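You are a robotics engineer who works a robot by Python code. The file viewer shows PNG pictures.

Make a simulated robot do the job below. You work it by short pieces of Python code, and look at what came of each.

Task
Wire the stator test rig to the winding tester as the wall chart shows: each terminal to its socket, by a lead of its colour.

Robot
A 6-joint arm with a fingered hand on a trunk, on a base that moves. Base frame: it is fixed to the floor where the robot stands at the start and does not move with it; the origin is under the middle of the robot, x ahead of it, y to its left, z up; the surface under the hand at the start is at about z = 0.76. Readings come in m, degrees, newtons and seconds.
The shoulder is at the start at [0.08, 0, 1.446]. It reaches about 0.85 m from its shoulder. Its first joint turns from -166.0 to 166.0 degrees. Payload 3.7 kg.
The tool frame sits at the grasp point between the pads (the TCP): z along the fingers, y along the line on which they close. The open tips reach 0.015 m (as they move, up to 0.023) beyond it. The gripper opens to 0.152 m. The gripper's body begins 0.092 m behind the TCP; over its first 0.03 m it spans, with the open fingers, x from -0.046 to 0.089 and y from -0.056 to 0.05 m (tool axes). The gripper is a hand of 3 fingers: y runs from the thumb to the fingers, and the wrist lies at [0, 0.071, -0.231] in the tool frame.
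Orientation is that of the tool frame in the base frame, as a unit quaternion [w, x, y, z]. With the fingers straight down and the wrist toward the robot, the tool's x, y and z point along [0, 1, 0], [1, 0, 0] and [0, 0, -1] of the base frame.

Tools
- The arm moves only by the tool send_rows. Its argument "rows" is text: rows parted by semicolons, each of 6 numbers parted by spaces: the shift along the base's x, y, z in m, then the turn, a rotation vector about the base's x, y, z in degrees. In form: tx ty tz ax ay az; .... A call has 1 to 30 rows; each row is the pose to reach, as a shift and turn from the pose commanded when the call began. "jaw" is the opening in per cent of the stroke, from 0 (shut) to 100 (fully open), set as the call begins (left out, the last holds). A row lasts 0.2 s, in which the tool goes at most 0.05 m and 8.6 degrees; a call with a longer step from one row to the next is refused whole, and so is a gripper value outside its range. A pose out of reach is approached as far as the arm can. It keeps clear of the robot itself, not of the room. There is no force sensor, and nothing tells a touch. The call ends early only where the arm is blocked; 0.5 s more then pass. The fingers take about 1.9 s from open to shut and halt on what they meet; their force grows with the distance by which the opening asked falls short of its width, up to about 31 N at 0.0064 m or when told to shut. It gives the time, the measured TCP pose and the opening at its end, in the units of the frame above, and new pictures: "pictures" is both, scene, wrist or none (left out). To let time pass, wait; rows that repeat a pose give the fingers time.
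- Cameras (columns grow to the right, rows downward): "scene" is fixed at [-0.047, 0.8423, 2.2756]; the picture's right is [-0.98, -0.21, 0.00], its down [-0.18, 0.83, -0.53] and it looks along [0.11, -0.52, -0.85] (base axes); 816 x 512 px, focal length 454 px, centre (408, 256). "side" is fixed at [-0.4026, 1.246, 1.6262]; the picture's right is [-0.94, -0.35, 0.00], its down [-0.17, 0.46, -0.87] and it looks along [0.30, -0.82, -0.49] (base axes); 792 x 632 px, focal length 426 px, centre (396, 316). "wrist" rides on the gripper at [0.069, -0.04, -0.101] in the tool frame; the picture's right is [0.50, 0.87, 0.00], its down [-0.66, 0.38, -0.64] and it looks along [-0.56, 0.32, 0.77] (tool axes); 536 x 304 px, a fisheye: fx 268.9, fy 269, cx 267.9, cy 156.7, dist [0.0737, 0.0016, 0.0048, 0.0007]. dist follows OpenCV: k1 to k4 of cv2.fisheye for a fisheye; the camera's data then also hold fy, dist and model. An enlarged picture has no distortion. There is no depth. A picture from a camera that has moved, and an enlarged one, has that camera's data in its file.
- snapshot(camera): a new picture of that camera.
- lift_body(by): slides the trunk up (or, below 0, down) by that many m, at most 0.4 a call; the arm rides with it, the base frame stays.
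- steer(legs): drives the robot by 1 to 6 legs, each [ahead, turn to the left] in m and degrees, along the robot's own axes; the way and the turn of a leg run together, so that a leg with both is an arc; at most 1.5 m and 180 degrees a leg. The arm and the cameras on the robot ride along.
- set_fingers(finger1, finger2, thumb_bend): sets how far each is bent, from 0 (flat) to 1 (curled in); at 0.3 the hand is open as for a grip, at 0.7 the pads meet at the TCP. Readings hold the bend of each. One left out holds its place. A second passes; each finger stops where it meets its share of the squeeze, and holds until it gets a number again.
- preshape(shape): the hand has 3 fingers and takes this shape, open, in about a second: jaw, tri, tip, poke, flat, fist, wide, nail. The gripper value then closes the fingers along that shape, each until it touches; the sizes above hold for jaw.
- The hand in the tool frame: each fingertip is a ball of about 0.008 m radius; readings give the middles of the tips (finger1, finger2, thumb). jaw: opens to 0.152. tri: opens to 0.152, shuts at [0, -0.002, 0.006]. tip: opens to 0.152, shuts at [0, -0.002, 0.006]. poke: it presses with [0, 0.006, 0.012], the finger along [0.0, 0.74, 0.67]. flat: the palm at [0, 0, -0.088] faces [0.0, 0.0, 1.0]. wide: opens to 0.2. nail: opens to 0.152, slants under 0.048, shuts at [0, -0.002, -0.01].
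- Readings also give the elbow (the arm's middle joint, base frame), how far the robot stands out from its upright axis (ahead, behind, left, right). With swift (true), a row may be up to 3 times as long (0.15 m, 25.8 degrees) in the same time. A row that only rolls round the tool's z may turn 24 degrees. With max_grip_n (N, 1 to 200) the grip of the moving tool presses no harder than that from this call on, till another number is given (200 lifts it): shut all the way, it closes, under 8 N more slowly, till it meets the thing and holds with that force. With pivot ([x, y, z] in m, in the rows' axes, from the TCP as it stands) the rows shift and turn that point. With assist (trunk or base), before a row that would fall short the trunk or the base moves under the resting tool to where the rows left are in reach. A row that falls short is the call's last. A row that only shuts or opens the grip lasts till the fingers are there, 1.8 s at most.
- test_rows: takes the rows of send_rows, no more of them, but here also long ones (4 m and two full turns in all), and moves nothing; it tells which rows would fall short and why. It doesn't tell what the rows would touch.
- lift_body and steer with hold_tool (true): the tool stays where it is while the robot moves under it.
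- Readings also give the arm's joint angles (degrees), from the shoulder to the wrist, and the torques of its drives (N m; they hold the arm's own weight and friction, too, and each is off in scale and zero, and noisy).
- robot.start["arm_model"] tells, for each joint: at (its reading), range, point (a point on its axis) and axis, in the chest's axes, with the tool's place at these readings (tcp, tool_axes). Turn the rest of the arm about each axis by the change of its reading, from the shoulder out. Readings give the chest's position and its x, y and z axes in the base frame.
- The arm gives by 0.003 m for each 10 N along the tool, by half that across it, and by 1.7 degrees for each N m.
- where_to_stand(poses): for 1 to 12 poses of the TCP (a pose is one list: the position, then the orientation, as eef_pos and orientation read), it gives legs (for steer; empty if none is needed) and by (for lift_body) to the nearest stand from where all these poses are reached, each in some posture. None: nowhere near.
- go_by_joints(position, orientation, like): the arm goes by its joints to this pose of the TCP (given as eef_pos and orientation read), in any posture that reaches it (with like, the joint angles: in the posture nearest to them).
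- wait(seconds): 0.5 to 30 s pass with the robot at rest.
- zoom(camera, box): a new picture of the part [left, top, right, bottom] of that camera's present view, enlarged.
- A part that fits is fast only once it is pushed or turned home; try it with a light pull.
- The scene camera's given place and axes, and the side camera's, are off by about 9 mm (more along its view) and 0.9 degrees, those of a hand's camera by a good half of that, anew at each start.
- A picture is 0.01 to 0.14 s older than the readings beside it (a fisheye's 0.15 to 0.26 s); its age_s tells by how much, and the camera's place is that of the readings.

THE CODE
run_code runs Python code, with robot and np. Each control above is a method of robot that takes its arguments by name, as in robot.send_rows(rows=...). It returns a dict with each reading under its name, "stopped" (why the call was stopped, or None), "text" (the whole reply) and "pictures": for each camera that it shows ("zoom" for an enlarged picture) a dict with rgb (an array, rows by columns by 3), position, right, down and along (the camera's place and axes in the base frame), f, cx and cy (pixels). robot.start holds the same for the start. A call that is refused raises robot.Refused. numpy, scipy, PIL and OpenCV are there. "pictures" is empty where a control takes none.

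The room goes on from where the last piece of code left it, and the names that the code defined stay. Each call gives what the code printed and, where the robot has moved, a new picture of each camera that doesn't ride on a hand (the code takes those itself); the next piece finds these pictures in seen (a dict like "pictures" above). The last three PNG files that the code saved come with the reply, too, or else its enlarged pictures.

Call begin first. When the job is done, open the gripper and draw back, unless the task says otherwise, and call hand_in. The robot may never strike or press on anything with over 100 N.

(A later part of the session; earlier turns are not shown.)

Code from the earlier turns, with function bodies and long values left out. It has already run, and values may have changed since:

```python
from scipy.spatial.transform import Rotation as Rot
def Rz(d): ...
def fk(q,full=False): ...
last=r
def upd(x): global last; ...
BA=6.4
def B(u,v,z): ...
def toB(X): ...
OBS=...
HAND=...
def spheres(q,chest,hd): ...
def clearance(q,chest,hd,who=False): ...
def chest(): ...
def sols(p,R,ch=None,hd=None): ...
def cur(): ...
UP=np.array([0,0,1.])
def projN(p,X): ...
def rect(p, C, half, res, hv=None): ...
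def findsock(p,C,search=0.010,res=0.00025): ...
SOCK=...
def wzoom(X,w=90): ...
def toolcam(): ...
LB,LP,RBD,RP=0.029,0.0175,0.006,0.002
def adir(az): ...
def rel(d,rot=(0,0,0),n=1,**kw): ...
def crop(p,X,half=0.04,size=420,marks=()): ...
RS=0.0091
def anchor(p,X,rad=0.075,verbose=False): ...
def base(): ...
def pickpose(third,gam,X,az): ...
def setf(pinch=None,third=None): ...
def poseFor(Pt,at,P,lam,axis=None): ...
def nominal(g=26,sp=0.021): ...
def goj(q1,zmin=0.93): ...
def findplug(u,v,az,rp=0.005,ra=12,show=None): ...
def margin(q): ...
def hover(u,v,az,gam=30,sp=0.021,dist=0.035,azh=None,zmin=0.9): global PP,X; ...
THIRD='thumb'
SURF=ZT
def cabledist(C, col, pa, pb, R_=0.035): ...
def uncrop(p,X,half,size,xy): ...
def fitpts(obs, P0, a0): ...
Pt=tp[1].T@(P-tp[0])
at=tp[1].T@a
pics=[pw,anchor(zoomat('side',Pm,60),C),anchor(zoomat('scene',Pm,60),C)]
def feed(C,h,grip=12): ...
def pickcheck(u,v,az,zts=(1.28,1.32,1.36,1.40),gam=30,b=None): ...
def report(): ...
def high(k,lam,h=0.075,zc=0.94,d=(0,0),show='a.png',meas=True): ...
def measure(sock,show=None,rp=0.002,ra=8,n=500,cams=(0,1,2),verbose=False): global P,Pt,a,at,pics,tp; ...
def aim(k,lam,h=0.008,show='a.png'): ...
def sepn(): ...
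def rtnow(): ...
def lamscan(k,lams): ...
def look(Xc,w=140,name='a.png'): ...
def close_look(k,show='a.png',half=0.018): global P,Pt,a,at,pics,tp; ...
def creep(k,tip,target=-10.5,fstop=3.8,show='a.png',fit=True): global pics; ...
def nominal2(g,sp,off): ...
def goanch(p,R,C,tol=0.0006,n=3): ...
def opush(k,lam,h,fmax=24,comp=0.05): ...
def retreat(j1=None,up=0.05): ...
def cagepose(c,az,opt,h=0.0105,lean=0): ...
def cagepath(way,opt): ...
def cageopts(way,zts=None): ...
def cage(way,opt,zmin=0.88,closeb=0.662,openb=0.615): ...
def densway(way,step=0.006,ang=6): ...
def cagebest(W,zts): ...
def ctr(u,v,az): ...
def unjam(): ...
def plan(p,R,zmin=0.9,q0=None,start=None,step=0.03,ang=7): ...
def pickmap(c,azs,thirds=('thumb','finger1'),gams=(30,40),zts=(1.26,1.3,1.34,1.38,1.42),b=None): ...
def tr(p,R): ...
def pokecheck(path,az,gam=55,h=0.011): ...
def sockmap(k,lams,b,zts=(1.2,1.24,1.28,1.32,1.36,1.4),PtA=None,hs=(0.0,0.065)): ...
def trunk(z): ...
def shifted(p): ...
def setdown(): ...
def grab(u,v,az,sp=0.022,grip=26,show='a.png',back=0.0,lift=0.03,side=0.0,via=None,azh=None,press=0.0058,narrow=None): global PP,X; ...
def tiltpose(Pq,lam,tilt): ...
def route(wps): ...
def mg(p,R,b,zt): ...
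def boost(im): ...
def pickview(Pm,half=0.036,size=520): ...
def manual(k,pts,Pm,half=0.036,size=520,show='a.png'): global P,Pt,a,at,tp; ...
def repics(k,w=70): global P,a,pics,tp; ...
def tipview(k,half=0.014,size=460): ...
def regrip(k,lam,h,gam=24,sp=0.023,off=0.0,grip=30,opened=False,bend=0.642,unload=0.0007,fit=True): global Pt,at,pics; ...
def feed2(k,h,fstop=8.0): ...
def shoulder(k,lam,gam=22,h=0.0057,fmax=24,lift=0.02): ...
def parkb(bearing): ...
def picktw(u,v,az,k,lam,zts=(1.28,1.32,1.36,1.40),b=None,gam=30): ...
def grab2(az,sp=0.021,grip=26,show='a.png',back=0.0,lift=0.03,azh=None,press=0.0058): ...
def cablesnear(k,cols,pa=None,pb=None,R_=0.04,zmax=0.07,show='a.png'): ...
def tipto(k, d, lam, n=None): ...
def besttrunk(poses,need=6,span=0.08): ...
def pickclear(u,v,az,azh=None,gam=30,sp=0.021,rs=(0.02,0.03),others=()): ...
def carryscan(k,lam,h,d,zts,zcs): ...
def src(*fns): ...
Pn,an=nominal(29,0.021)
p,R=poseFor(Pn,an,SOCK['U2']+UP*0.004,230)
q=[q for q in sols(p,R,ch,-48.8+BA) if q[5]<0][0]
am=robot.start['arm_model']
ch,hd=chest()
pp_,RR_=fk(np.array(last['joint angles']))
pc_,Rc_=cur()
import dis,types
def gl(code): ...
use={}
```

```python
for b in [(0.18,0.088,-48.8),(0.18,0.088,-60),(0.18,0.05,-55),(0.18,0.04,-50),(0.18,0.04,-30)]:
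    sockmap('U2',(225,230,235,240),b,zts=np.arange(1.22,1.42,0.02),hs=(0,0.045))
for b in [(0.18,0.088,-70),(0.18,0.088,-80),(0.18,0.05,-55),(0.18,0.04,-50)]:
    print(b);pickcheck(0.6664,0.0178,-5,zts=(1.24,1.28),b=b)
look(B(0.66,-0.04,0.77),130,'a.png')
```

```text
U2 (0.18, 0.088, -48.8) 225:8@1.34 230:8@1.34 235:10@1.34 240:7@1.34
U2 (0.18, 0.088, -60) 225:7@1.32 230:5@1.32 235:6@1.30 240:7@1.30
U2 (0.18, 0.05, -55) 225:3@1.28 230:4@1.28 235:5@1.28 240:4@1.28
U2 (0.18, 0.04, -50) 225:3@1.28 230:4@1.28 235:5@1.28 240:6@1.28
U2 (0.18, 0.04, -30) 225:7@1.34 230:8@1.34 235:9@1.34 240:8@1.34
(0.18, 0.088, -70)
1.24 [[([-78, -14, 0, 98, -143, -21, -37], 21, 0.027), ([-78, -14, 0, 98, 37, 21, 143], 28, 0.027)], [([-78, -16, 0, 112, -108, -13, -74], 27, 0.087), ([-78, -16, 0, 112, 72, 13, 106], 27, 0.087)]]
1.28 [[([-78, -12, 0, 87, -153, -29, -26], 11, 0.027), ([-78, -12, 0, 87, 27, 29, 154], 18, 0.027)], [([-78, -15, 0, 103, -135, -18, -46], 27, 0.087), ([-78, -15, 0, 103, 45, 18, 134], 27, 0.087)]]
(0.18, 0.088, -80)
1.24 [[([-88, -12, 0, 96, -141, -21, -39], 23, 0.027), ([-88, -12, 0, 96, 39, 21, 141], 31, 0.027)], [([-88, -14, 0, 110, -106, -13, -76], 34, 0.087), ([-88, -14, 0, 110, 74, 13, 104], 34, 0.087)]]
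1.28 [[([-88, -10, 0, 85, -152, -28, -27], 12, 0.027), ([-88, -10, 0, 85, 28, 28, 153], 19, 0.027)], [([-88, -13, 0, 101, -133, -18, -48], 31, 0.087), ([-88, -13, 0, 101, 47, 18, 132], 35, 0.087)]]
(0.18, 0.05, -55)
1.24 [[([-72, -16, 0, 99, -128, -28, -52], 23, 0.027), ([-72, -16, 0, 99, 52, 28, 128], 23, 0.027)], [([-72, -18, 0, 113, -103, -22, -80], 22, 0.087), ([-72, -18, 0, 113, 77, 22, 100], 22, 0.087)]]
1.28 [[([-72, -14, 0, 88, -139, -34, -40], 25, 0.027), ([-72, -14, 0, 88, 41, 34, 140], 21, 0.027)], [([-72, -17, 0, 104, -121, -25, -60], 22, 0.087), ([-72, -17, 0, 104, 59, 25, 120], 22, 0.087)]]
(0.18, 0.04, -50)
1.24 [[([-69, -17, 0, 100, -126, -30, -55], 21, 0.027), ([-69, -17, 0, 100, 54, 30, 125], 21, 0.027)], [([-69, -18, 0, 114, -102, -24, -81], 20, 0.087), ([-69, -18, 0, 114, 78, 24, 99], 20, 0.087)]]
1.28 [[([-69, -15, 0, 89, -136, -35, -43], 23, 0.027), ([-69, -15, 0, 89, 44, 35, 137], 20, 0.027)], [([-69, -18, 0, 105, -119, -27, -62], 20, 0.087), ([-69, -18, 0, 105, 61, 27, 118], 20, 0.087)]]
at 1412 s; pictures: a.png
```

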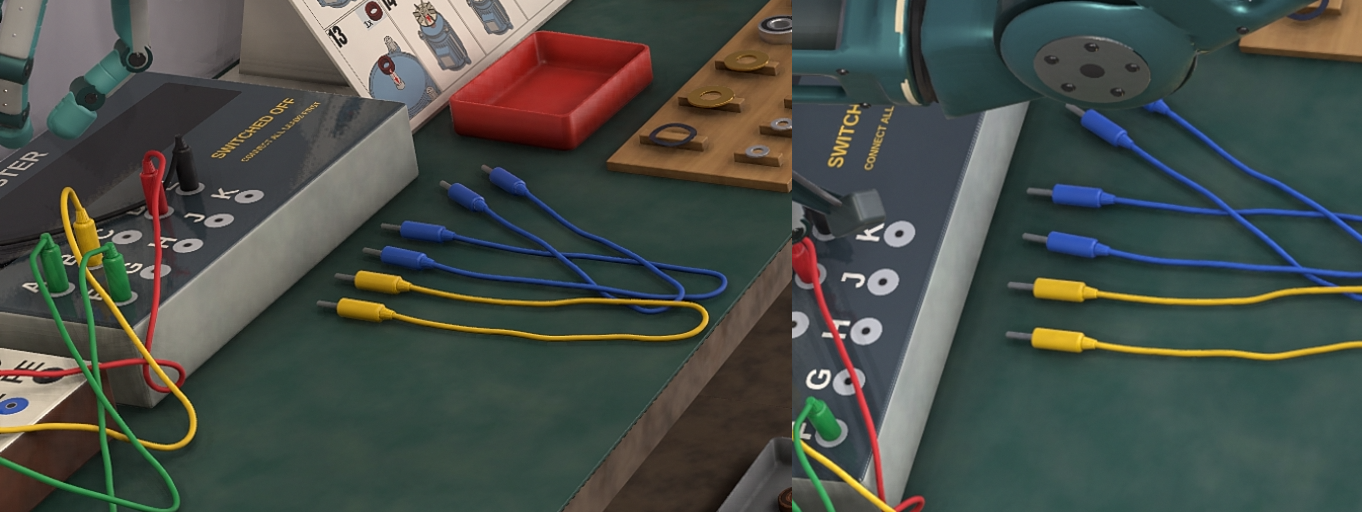

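```python
def turnto(hd_,hold=True):
    d=float(hd_-base()[2])
    x=upd(robot.steer(legs=[[0,d]],hold_tool=hold));upd(robot.wait(seconds=0.5));print('base',np.round(base(),4),x.get('stopped'),last['joint angles'])
def gohover(u,v,az,azh=None,gam=30,zt=None,hz=0.2):
    azh=az if azh is None else azh
    Xg=B(u,v,SURF+0.0105)-adir(az)*0.021;p,R=pickpose(THIRD,gam,Xg,azh);ch,hd=chest()
    dz=0 if zt is None else ch[2]-zt
    q1=[q for q in sols(p+UP*(hz+0)-UP*0,R) if q[5]<0]
    print('via',q1,[margin(q) for q in q1]);goj(q1[0])
    if zt is not None: trunk(zt)
    hover(u,v,az,gam,azh=azh)
parkb(40)
turnto(-80,False)
pl=findplug(0.6664,0.0178,-2,show='a.png')
```

```text
base [  0.1774   0.0901 -79.6   ] None [-88.6, 11.5, 0.0, 127.5, -19.9, -98.7, -59.5]
plug [ 0.6663  0.0177 -1.3527  0.8105]
at 1418 s; pictures: scene, side, a.png
```

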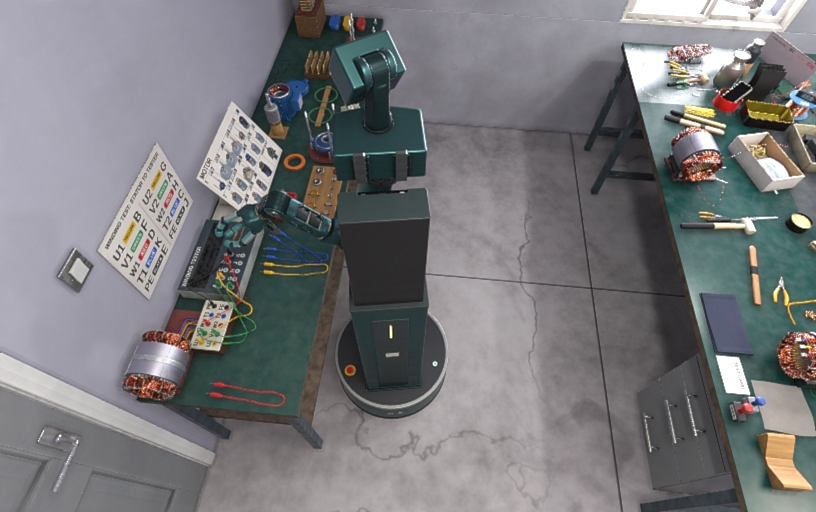

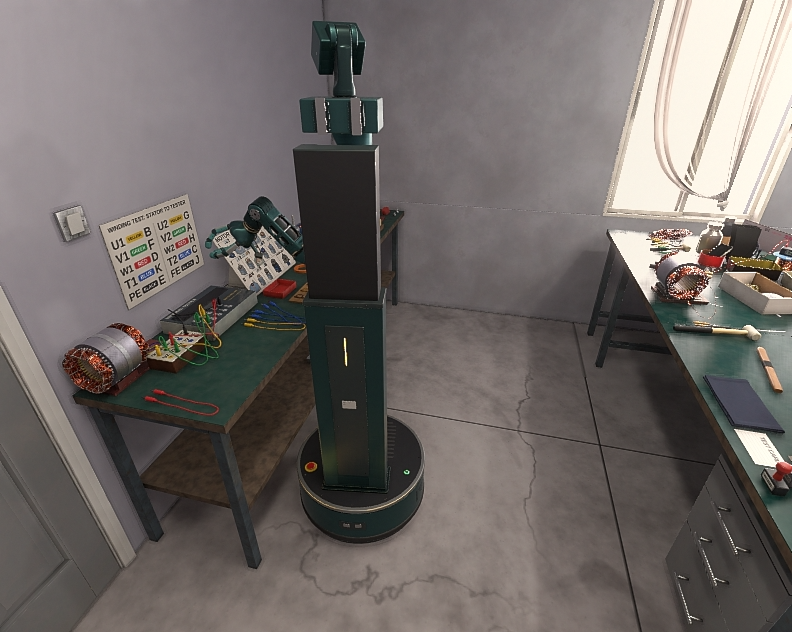

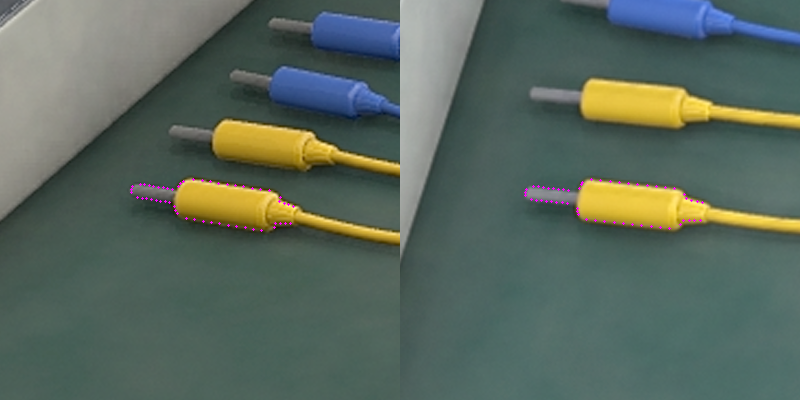

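```python
u,v,az=pl[:3]
setf(0.56,0.56);setf(0.643,0.6)
pickclear(u,v,az,-5,rs=(0.0185,0.03),others=[(0.676,-0.017,-2)])
Xg=B(u,v,SURF+0.0105)-adir(az)*0.021;p,R=pickpose(THIRD,30,Xg,-5)
ch,hd=chest();print(ch)
q1=[q for q in sols(p+UP*(0.05+ch[2]-1.25),R) if q[5]<0];print(q1)
goj(q1[0]);upd(robot.lift_body(by=float(1.25-ch[2])));upd(robot.wait(seconds=0.5))
hover(u,v,az,30,azh=-5,zmin=0.8)
off=grab(u,v,az,sp=0.021,azh=-5,narrow=0.648,side=0.002);print(off)
```

```text
(np.float64(0.6663099642538441), np.float64(0.017719741901057556), np.float64(-1.352736611216035), -5, 30) [('f1', (-1.9, 'plug'), [642.0, -1.0, 768.0]), ('f2', (38.2, 'plug'), [645.0, 38.0, 768.0]), ('th', (38.3, 'plug'), [666.0, 16.0, 808.0])]
[0.17   0.1073 1.3984]
[array([ -87.6889,  -13.3854,    0.    ,  105.5766, -122.0272,  -14.958 ,  -59.3462])]
hover q [-87.3, -13.4, 0.0, 101.2, -135.2, -17.5, -45.6]
wrist fit [ 0.6654  0.0178 -1.1745  0.725 ]
wrist fit [ 0.6654  0.019  -1.2003  0.7117]
wrist fit [ 0.665   0.0196 -0.9403  0.7461]
at [ 0.  -0.7 -0.1]
down [ 0.9 -1.3  0.3] [0.65, 0.65] sep 32.7 F 10.1
closed [ 3.4 -0.5 -1.5] [0.67, 0.67] sep 23.3 F 5.9
again [ 5.3 -1.7 -0.1] [0.67, 0.67] sep 22.2 F 2.5
up [ 5.3 -0.2  7.7] [0.67, 0.67] sep 22.2 F -1.7
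[[0.0111, 0.0059, 0.0078], [-0.0111, 0.0063, 0.0075], [0.0004, -0.0277, 0.006]]
inhand sc 0.60 gamma 29.5 yaw -2.1 sp 19.1 off 4.6 side -0.1
4.6058372349323795
at 1446 s; pictures: scene, side, a.png
```

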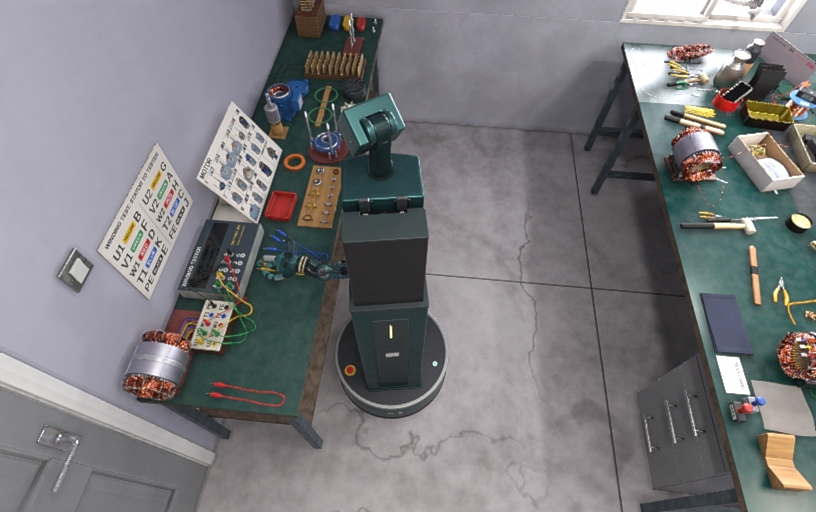

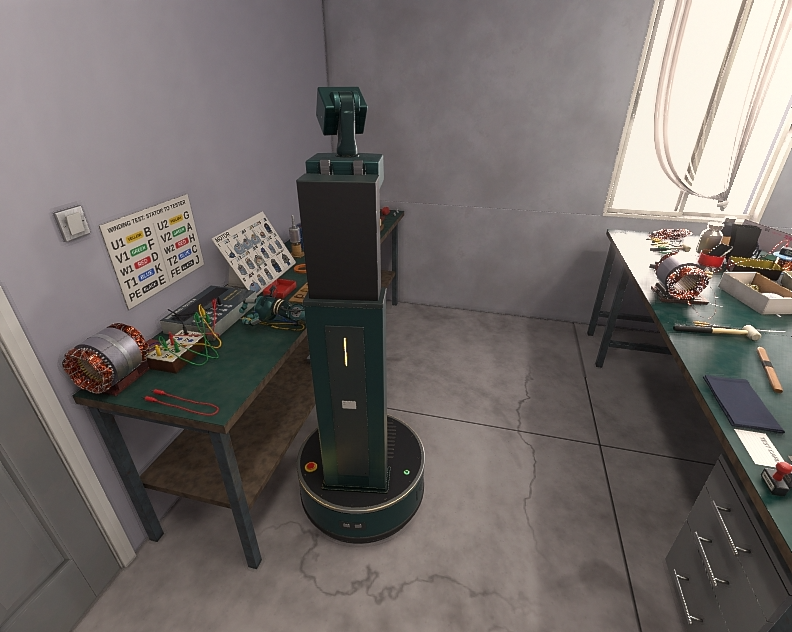

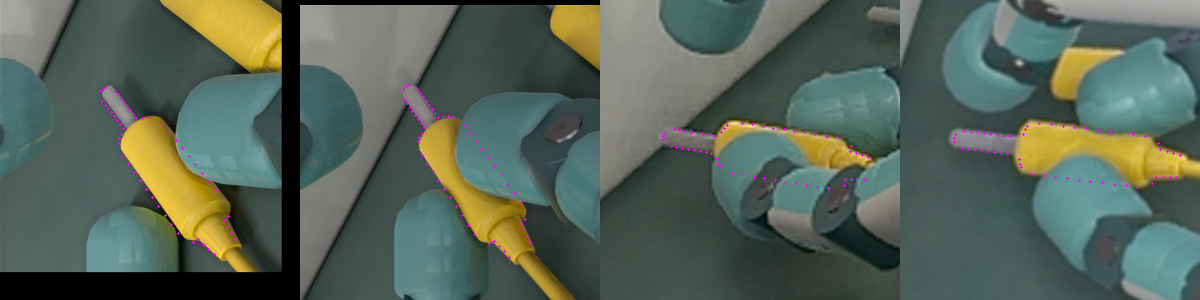

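```python
setf(None,0.64)
cablesnear('U2',['green','yellow'],show='b.png')
upd(robot.lift_body(by=0.09));upd(robot.wait(seconds=0.5))
turnto(-47,False)
print(toB(cur()[0]),sepn())
look(B(0.64,0.15,0.79),170,'a.png')
```

```text
U2 green nearest [-0.  1. 28.] n 8788
U2 yellow nearest [2. 2. 4.] n 6599
base [  0.1794   0.0871 -47.2   ] None [-87.8, -12.7, 0.0, 99.6, -135.9, -18.0, -44.9]
[0.6079 0.2827 0.8953] 22.37342173204626
at 1452 s; pictures: scene, side, b.png, a.png
```

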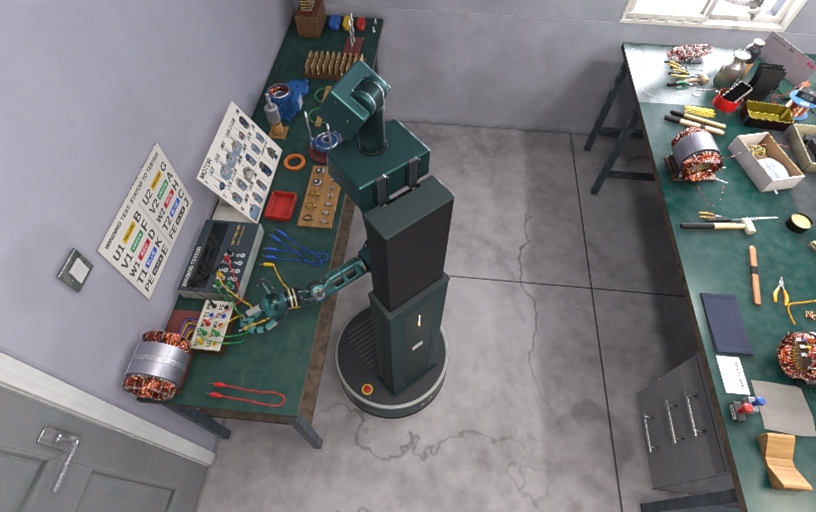

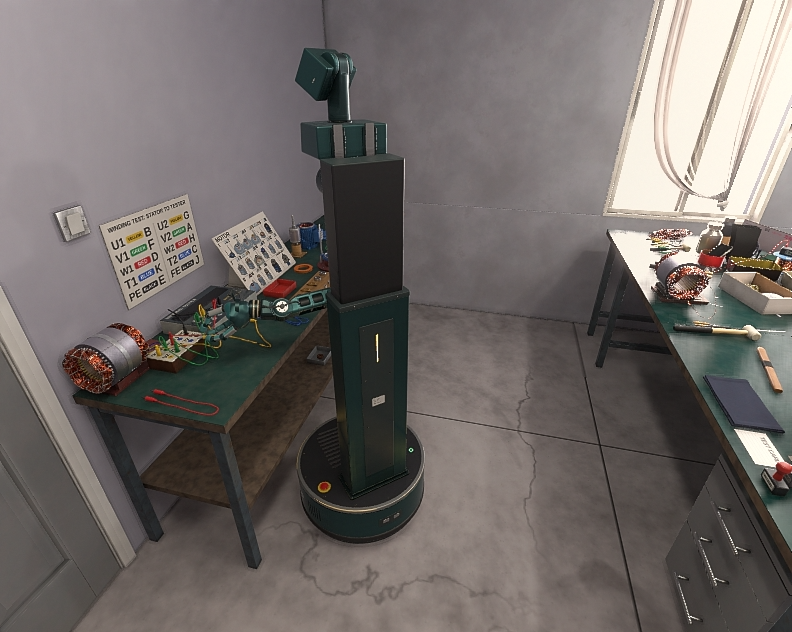

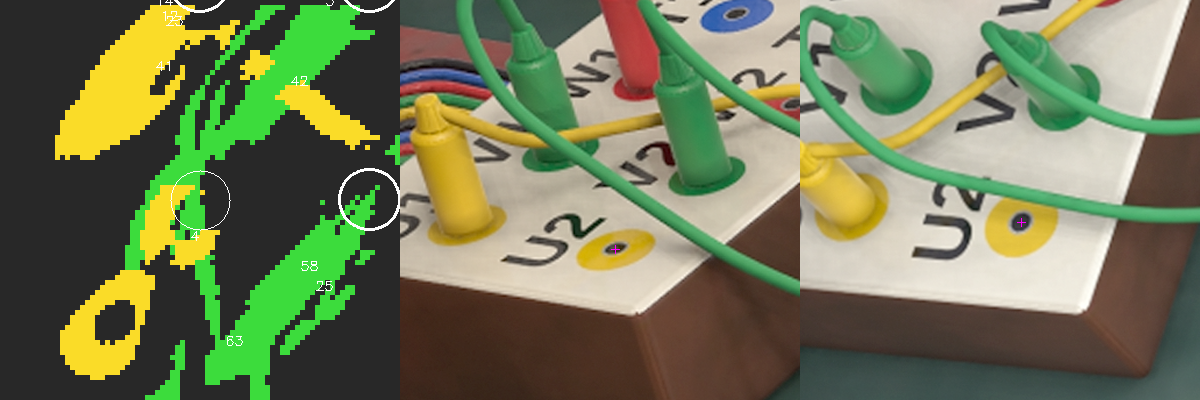

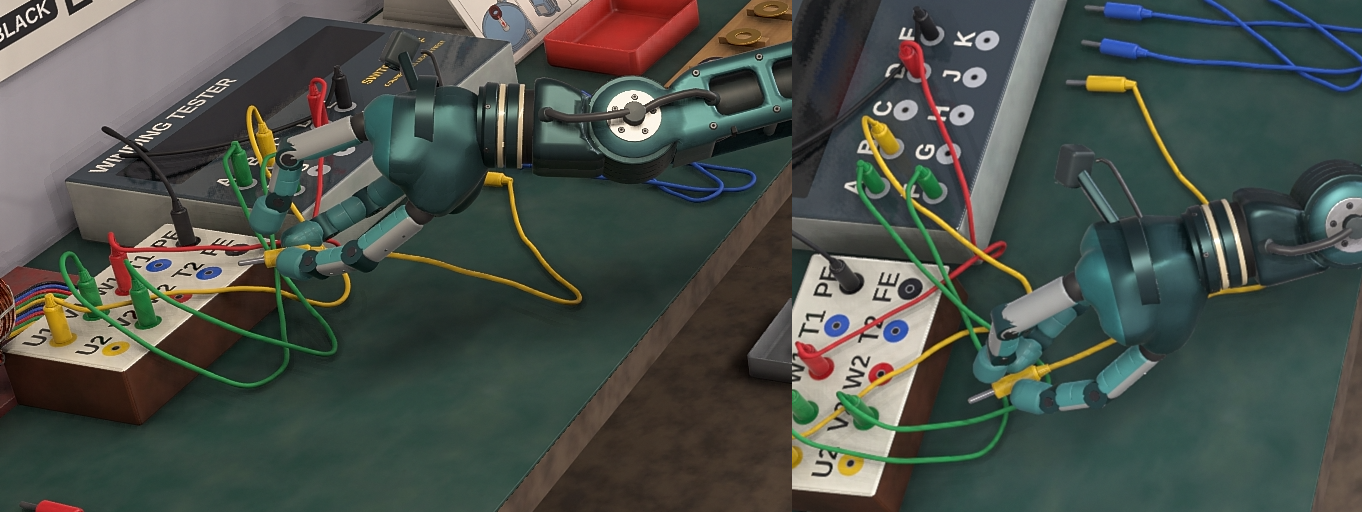

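```python
lamscan('U2',range(220,246,5))
carryscan('U2',232,0.04,(-0.002,0.014),(1.33,1.34,1.36),(0.89,0.90))
high('U2',232,h=0.04,zc=0.90,d=(-0.002,0.014))
```

```text
220 (2.6, 'V2') (4.8, 'rig') [18] [3]
225 (3.1, 'rig') (4.8, 'rig') [19] [4]
230 (3.1, 'rig') (4.8, 'rig') [17] [5]
235 (3.1, 'rig') (4.0, 'V2') [14] [6]
240 (1.1, 'V2') (1.3, 'V2') [10] [8]
245 (-1.7, 'V2') (-1.6, 'V2') [4] [9]
1.33 [(0.89, np.float64(5.2), 13), (0.9, np.float64(3.5), 13)]
1.34 [(0.89, np.float64(7.2), 13), (0.9, np.float64(5.3), 14)]
1.36 [(0.89, np.float64(11.1), 13), (0.9, np.float64(9.2), 13)]
target z 0.8894301645374624
carry twist 109 {'ok': np.True_, 'margin': np.float64(4.6), 'clear': (0.11112563250694654, 'stator', 0), 'jump': 5, 'q': array([ -75.6,   47.3,    0. ,   48.6,   -2.6, -106.3,  -25.3])}
path clear (26.5, 'V2')
[0.68, 0.67, 0.64] [-75.9, 47.3, 0.0, 48.4, -2.8, -106.1, -25.1]
U2 tip [-1.3 14.3 39.7] tilt [ 1.1 -1.6] sc 0.45 moved 0.7mm 1.8deg [0, 4, 0] [0.68, 0.67, 0.64]
gamma 30.1 yaw -3.8 sp 18.5 off 3.5 side 0.6
at 1464 s; pictures: scene, side, a.png
```

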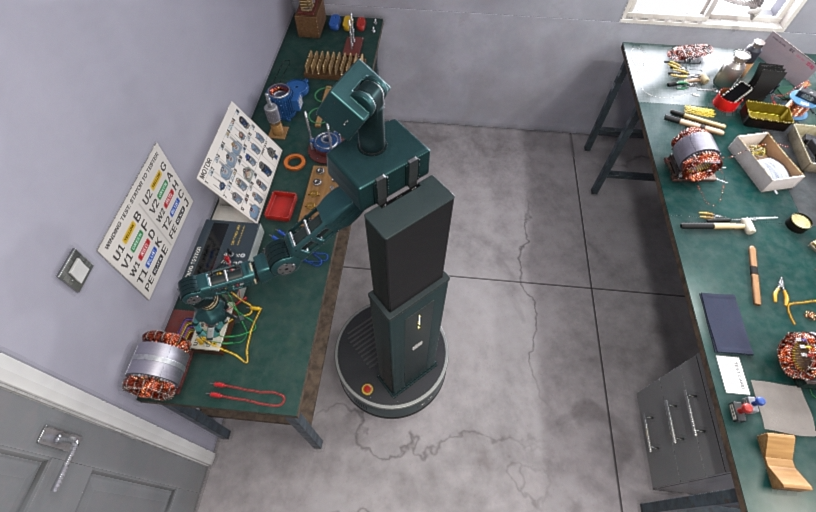

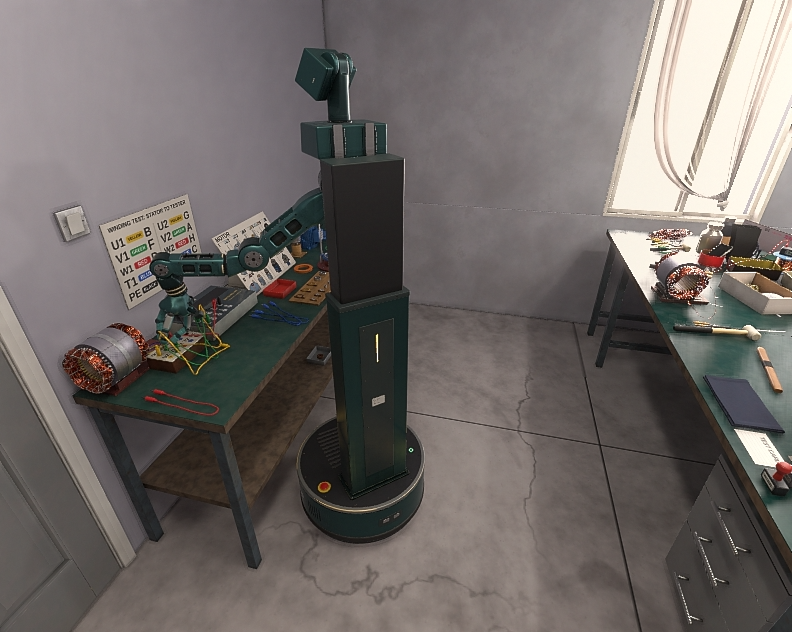

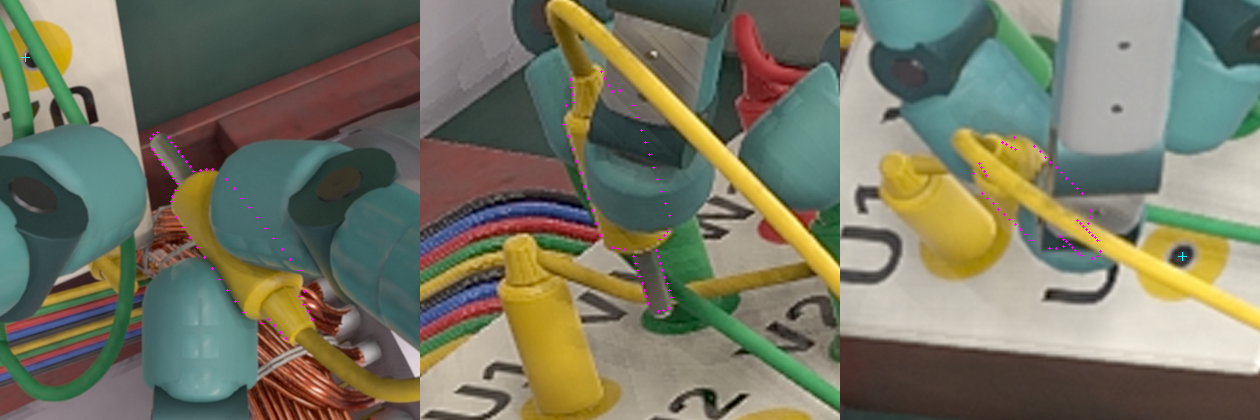

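```python
tipto('U2',(-2,14,8),231)
tip=measure('U2','a.png',rp=0.0015,ra=4,n=300);report()
look(B(0.70,0.2,0.79),150,'b.png')
```

```text
tipto (-2, 14, 8) (15.6, 'V2')
U2 tip [-0.7 12.7  8.2] tilt [ 0.  -0.1] sc 0.41 moved 0.6mm 0.3deg [0, 2, 0] [0.68, 0.67, 0.64]
gamma 29.9 yaw -3.6 sp 18.1 off 3.2 side 0.8
at 1466 s; pictures: scene, side, a.png, b.png
```

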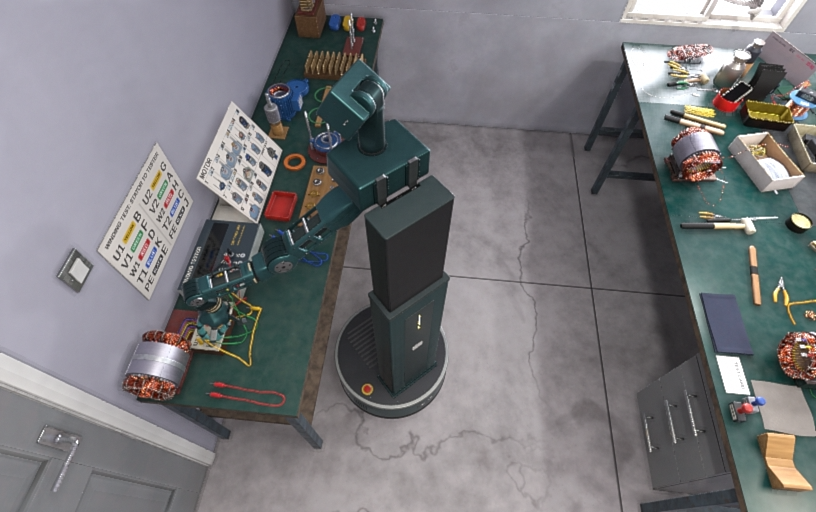

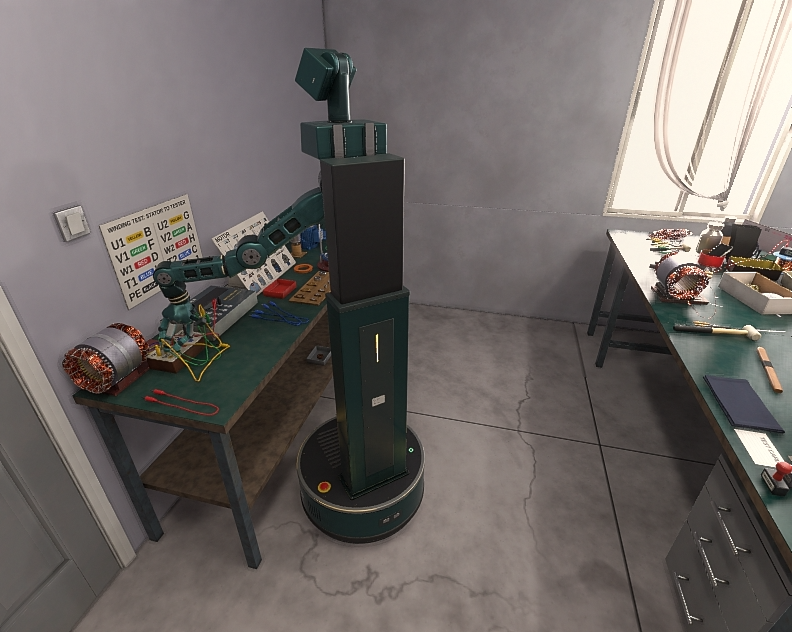

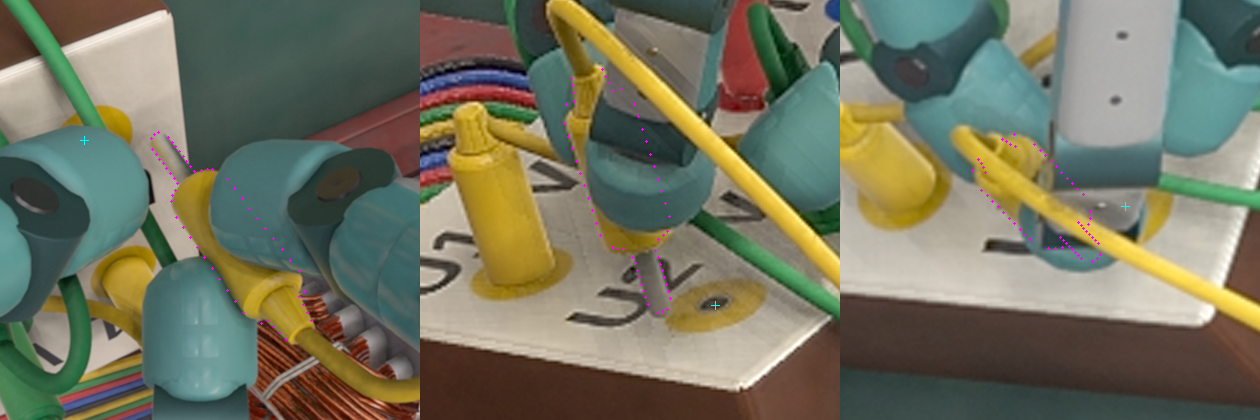

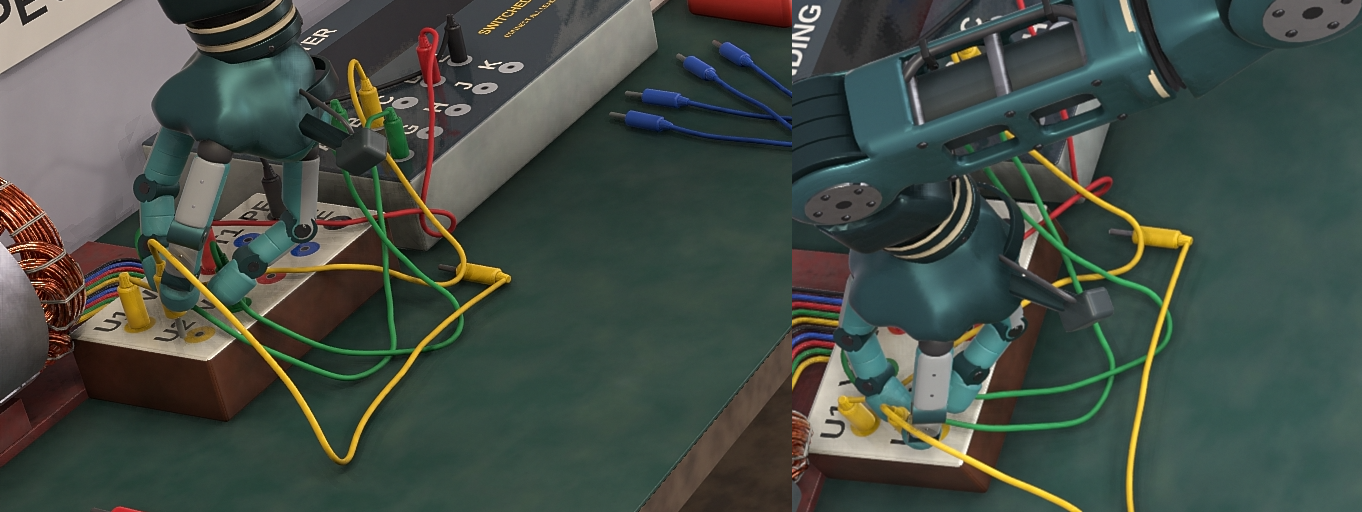

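```python
tipto('U2',(-2,-5,7),231)
tip=aim('U2',231,h=0.005);report()
print(cabledist(SOCK['U2'],'green',pics[1],pics[2]))
```

```text
tipto (-2, -5, 7) (6.1, 'V2')
U2 tip [ -2.4 -15.5   2.4] tilt [-1.4  2.3] sc 0.43 moved 0.8mm 2.2deg [1, 2, 2] [0.68, 0.67, 0.64]
U2 tip [-0.4 -0.8  7.9] tilt [ 1.7 -1.4] sc 0.43 moved 1.7mm 2.3deg [0, 2, 2] [0.68, 0.67, 0.64]
gamma 29.2 yaw -3.7 sp 17.2 off 2.3 side 1.3
max 0.6 nearest [14. -1. 48.]
-0.01 [-18.3 -10.   25.9] [24.4  0.  10. ]
None
at 1470 s; pictures: scene, side, a.png
```

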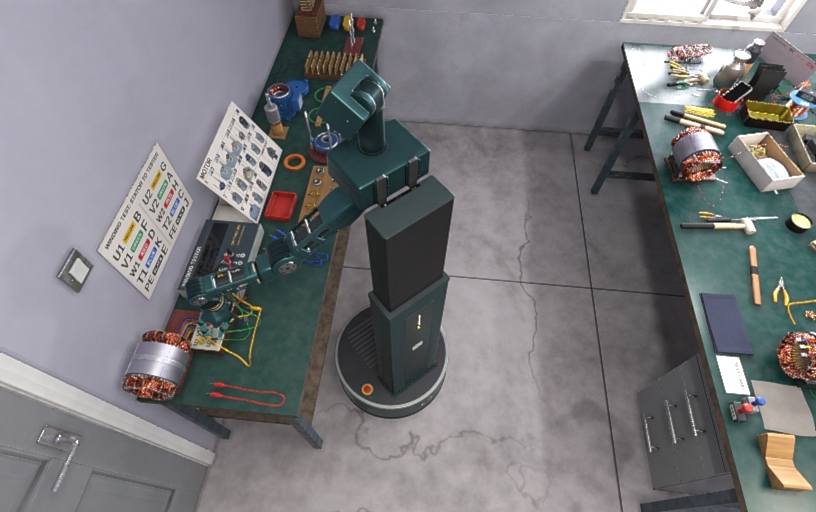

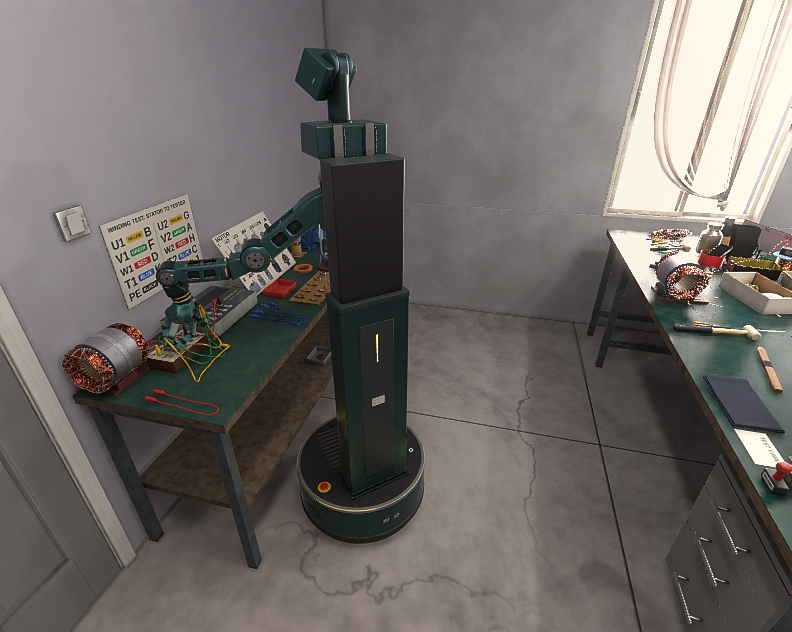

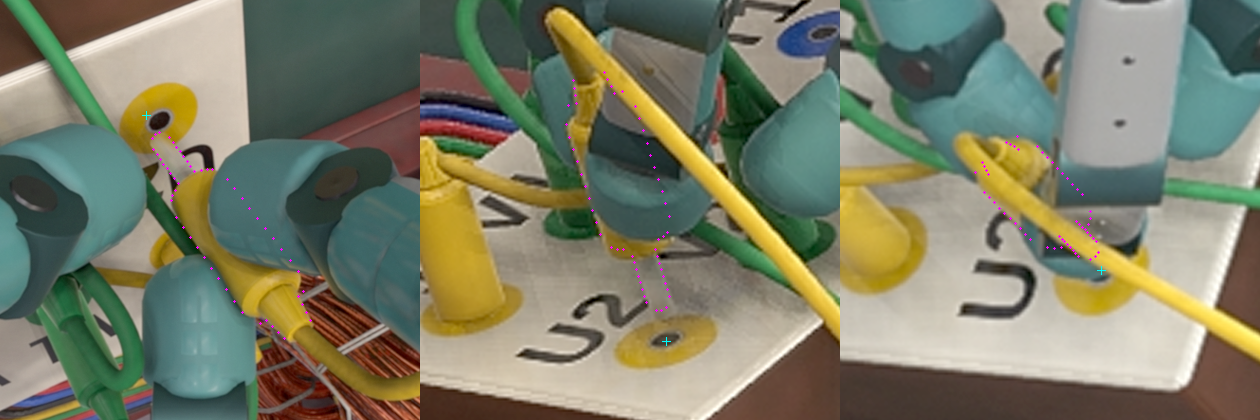

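```python
def align(sock,h,lam,n=None):
    t_=toolcam();p,R=poseFor(Pt,at,SOCK[sock]+UP*(LP+h),lam);d=p-t_[0];rv=np.degrees(Rot.from_matrix(R@t_[1].T).as_rotvec())
    return rel(d,rv,n or max(1,int(np.ceil(max(np.linalg.norm(d)/0.008,np.linalg.norm(rv)/3)))))
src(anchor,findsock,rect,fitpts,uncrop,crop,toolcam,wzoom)
tip=close_look('U2')
```

```text
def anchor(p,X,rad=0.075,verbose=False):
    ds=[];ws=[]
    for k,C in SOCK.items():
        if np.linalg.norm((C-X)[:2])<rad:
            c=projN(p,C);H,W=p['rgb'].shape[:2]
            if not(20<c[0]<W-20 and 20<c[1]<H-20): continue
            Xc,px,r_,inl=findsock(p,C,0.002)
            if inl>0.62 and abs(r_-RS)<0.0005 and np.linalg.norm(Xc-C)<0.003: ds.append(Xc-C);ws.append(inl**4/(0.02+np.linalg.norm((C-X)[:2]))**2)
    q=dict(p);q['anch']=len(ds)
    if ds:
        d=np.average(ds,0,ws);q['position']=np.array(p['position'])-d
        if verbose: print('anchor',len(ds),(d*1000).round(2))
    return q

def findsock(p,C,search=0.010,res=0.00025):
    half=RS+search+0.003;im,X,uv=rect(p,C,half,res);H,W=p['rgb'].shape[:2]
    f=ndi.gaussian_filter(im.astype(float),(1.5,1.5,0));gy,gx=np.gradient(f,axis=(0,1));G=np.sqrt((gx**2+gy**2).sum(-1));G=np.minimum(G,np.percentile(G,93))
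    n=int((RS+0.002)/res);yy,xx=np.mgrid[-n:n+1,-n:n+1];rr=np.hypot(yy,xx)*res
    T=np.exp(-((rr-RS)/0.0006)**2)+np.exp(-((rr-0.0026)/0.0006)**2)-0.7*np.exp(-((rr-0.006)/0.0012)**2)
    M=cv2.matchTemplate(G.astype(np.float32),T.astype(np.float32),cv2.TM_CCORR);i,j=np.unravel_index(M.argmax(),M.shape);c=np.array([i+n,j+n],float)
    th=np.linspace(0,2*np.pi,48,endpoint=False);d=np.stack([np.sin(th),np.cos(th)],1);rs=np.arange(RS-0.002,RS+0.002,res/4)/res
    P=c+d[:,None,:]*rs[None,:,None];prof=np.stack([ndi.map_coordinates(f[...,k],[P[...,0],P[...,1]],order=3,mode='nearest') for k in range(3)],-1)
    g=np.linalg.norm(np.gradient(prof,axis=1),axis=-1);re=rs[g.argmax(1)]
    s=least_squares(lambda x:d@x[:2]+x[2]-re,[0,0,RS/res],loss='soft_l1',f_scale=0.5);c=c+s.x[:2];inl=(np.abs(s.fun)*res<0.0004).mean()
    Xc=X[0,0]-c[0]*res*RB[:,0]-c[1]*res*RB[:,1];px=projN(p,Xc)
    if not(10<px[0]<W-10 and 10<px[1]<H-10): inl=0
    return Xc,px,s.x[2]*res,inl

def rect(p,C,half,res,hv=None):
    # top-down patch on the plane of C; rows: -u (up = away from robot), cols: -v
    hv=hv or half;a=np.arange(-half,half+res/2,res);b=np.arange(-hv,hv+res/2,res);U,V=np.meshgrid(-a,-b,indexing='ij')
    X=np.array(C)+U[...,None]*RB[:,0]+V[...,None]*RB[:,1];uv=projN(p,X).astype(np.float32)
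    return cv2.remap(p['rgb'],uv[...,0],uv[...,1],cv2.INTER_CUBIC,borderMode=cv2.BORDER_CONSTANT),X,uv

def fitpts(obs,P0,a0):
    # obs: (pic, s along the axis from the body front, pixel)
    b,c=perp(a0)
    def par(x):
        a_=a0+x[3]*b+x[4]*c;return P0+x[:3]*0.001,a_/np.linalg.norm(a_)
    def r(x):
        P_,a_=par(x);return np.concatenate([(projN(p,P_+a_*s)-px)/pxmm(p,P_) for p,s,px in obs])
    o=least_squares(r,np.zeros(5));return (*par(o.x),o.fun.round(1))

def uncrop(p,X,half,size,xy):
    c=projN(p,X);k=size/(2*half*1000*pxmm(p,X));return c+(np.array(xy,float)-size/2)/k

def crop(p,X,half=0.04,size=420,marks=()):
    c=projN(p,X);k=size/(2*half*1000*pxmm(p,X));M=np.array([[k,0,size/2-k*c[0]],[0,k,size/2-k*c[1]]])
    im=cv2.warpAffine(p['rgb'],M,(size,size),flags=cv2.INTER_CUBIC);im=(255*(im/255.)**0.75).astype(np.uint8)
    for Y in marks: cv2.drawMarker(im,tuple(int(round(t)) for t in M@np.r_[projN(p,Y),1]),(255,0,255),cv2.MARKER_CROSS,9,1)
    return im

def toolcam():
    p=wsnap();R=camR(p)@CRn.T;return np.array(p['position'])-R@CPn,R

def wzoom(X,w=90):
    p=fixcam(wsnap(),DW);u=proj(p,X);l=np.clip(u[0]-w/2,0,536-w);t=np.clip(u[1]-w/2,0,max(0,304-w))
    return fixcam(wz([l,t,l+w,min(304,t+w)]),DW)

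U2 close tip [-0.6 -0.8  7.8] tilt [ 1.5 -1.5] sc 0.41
at 1471 s; pictures: scene, side, a.png
```

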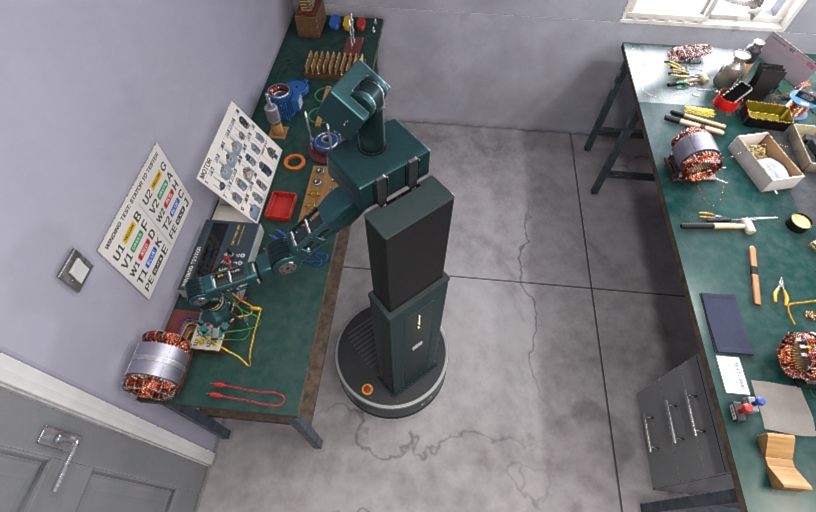

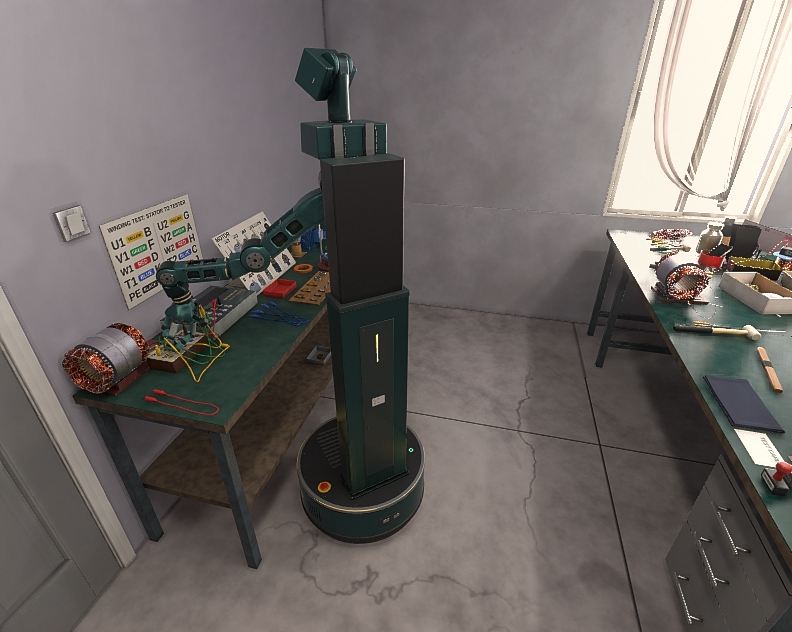

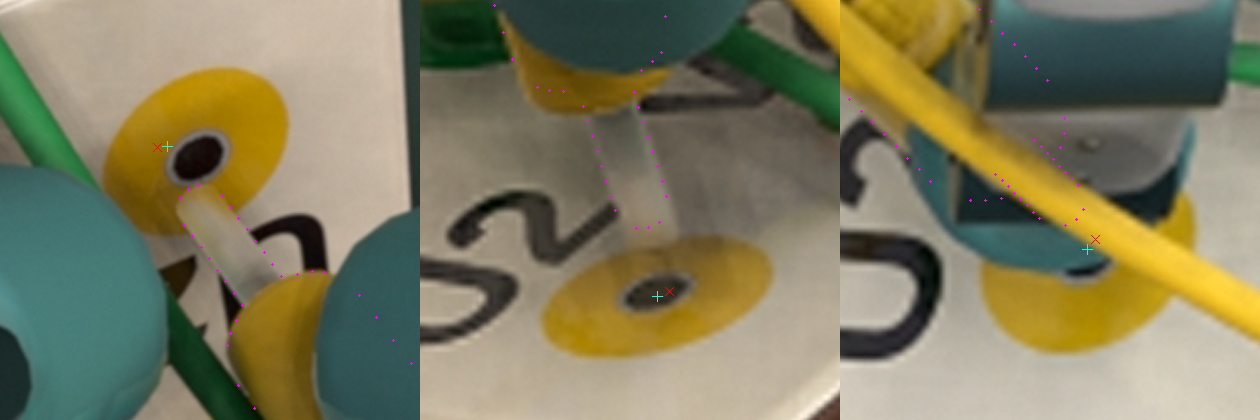

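```python
def anchor(p,X,rad=0.075,verbose=False):
    q=dict(p);q['anch']=0
    for search,tol in ((0.002,0.003),(0.005,0.0065)):
        ds=[];ws=[]
        for k,C in SOCK.items():
            if np.linalg.norm((C-X)[:2])<rad:
                c=projN(p,C);H,W=p['rgb'].shape[:2]
                if not(20<c[0]<W-20 and 20<c[1]<H-20): continue
                Xc,px,r_,inl=findsock(p,C,search)
                if inl>0.62 and abs(r_-RS)<0.0005 and np.linalg.norm(Xc-C)<tol: ds.append(Xc-C);ws.append(inl**4/(0.02+np.linalg.norm((C-X)[:2]))**2)
        if ds:
            d=np.average(ds,0,ws);q['position']=np.array(p['position'])-d;q['anch']=len(ds)
            if verbose: print('anchor',len(ds),(d*1000).round(2))
            break
    return q
tip=measure('U2',None,rp=0.003,ra=4,n=600,verbose=True)
tip=aim('U2',231,h=0.0045)
tip=close_look('U2')
```

```text
anchor 1 [1.89 2.84 0.  ]
anchor 2 [-0.02  0.13  0.  ]
anchor 2 [0.11 0.   0.  ]
U2 tip [ 0.8 -2.3  4.6] tilt [ 1.4 -1.7] sc 0.42 moved 3.8mm 0.2deg [1, 2, 2] [0.68, 0.67, 0.64]
U2 tip [-0.6  0.1  5.4] tilt [-0.4 -0.1] sc 0.38 moved 2.9mm 0.9deg [0, 2, 1] [0.68, 0.67, 0.64]
U2 close tip [-0.7  0.1  5.6] tilt [-0.4 -0.1] sc 0.42
at 1473 s; pictures: scene, side, a.png
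```

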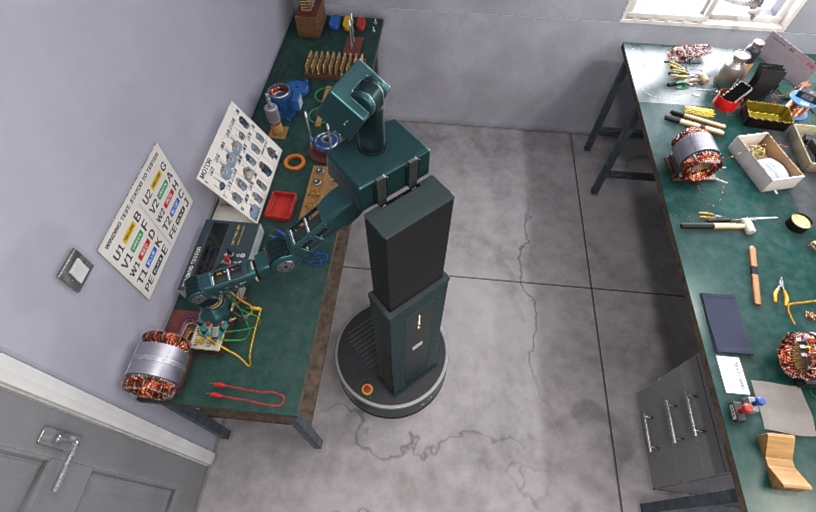

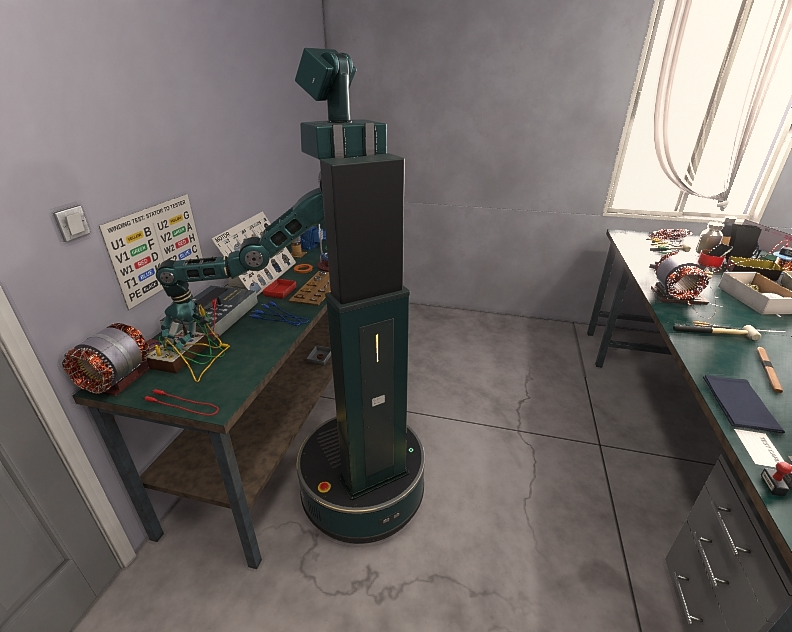

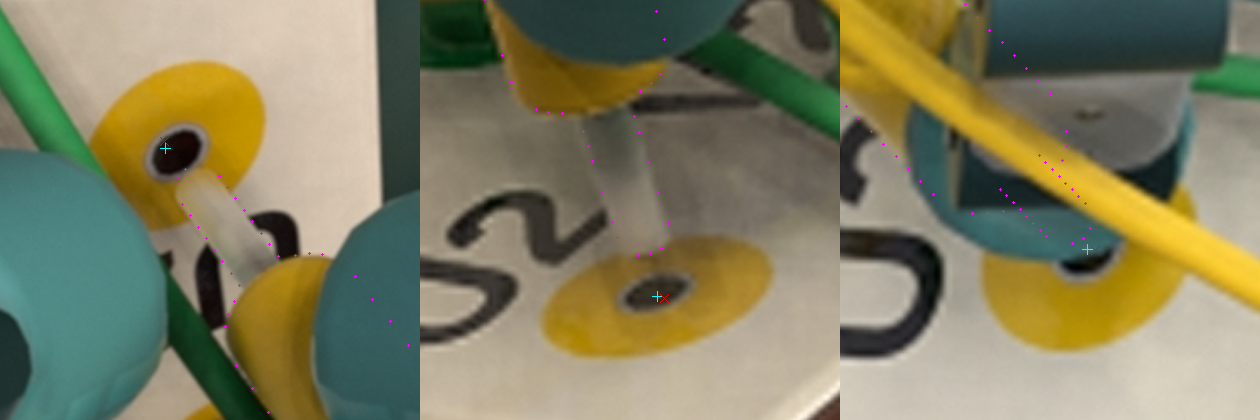

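```python
h=creep('U2',np.array([-0.1,-0.2,4.6]),target=-6,fstop=3.2)
```

```text
creep ['-0.5/1.0N/22.4', '-1.4/0.4N/22.4', '-3.4/0.7N/22.4', '-5.1/4.1N/22.4']
gap 13.5 [ 0.3 -1.2] 0.34
at 1477 s; pictures: scene, side, a.png
```

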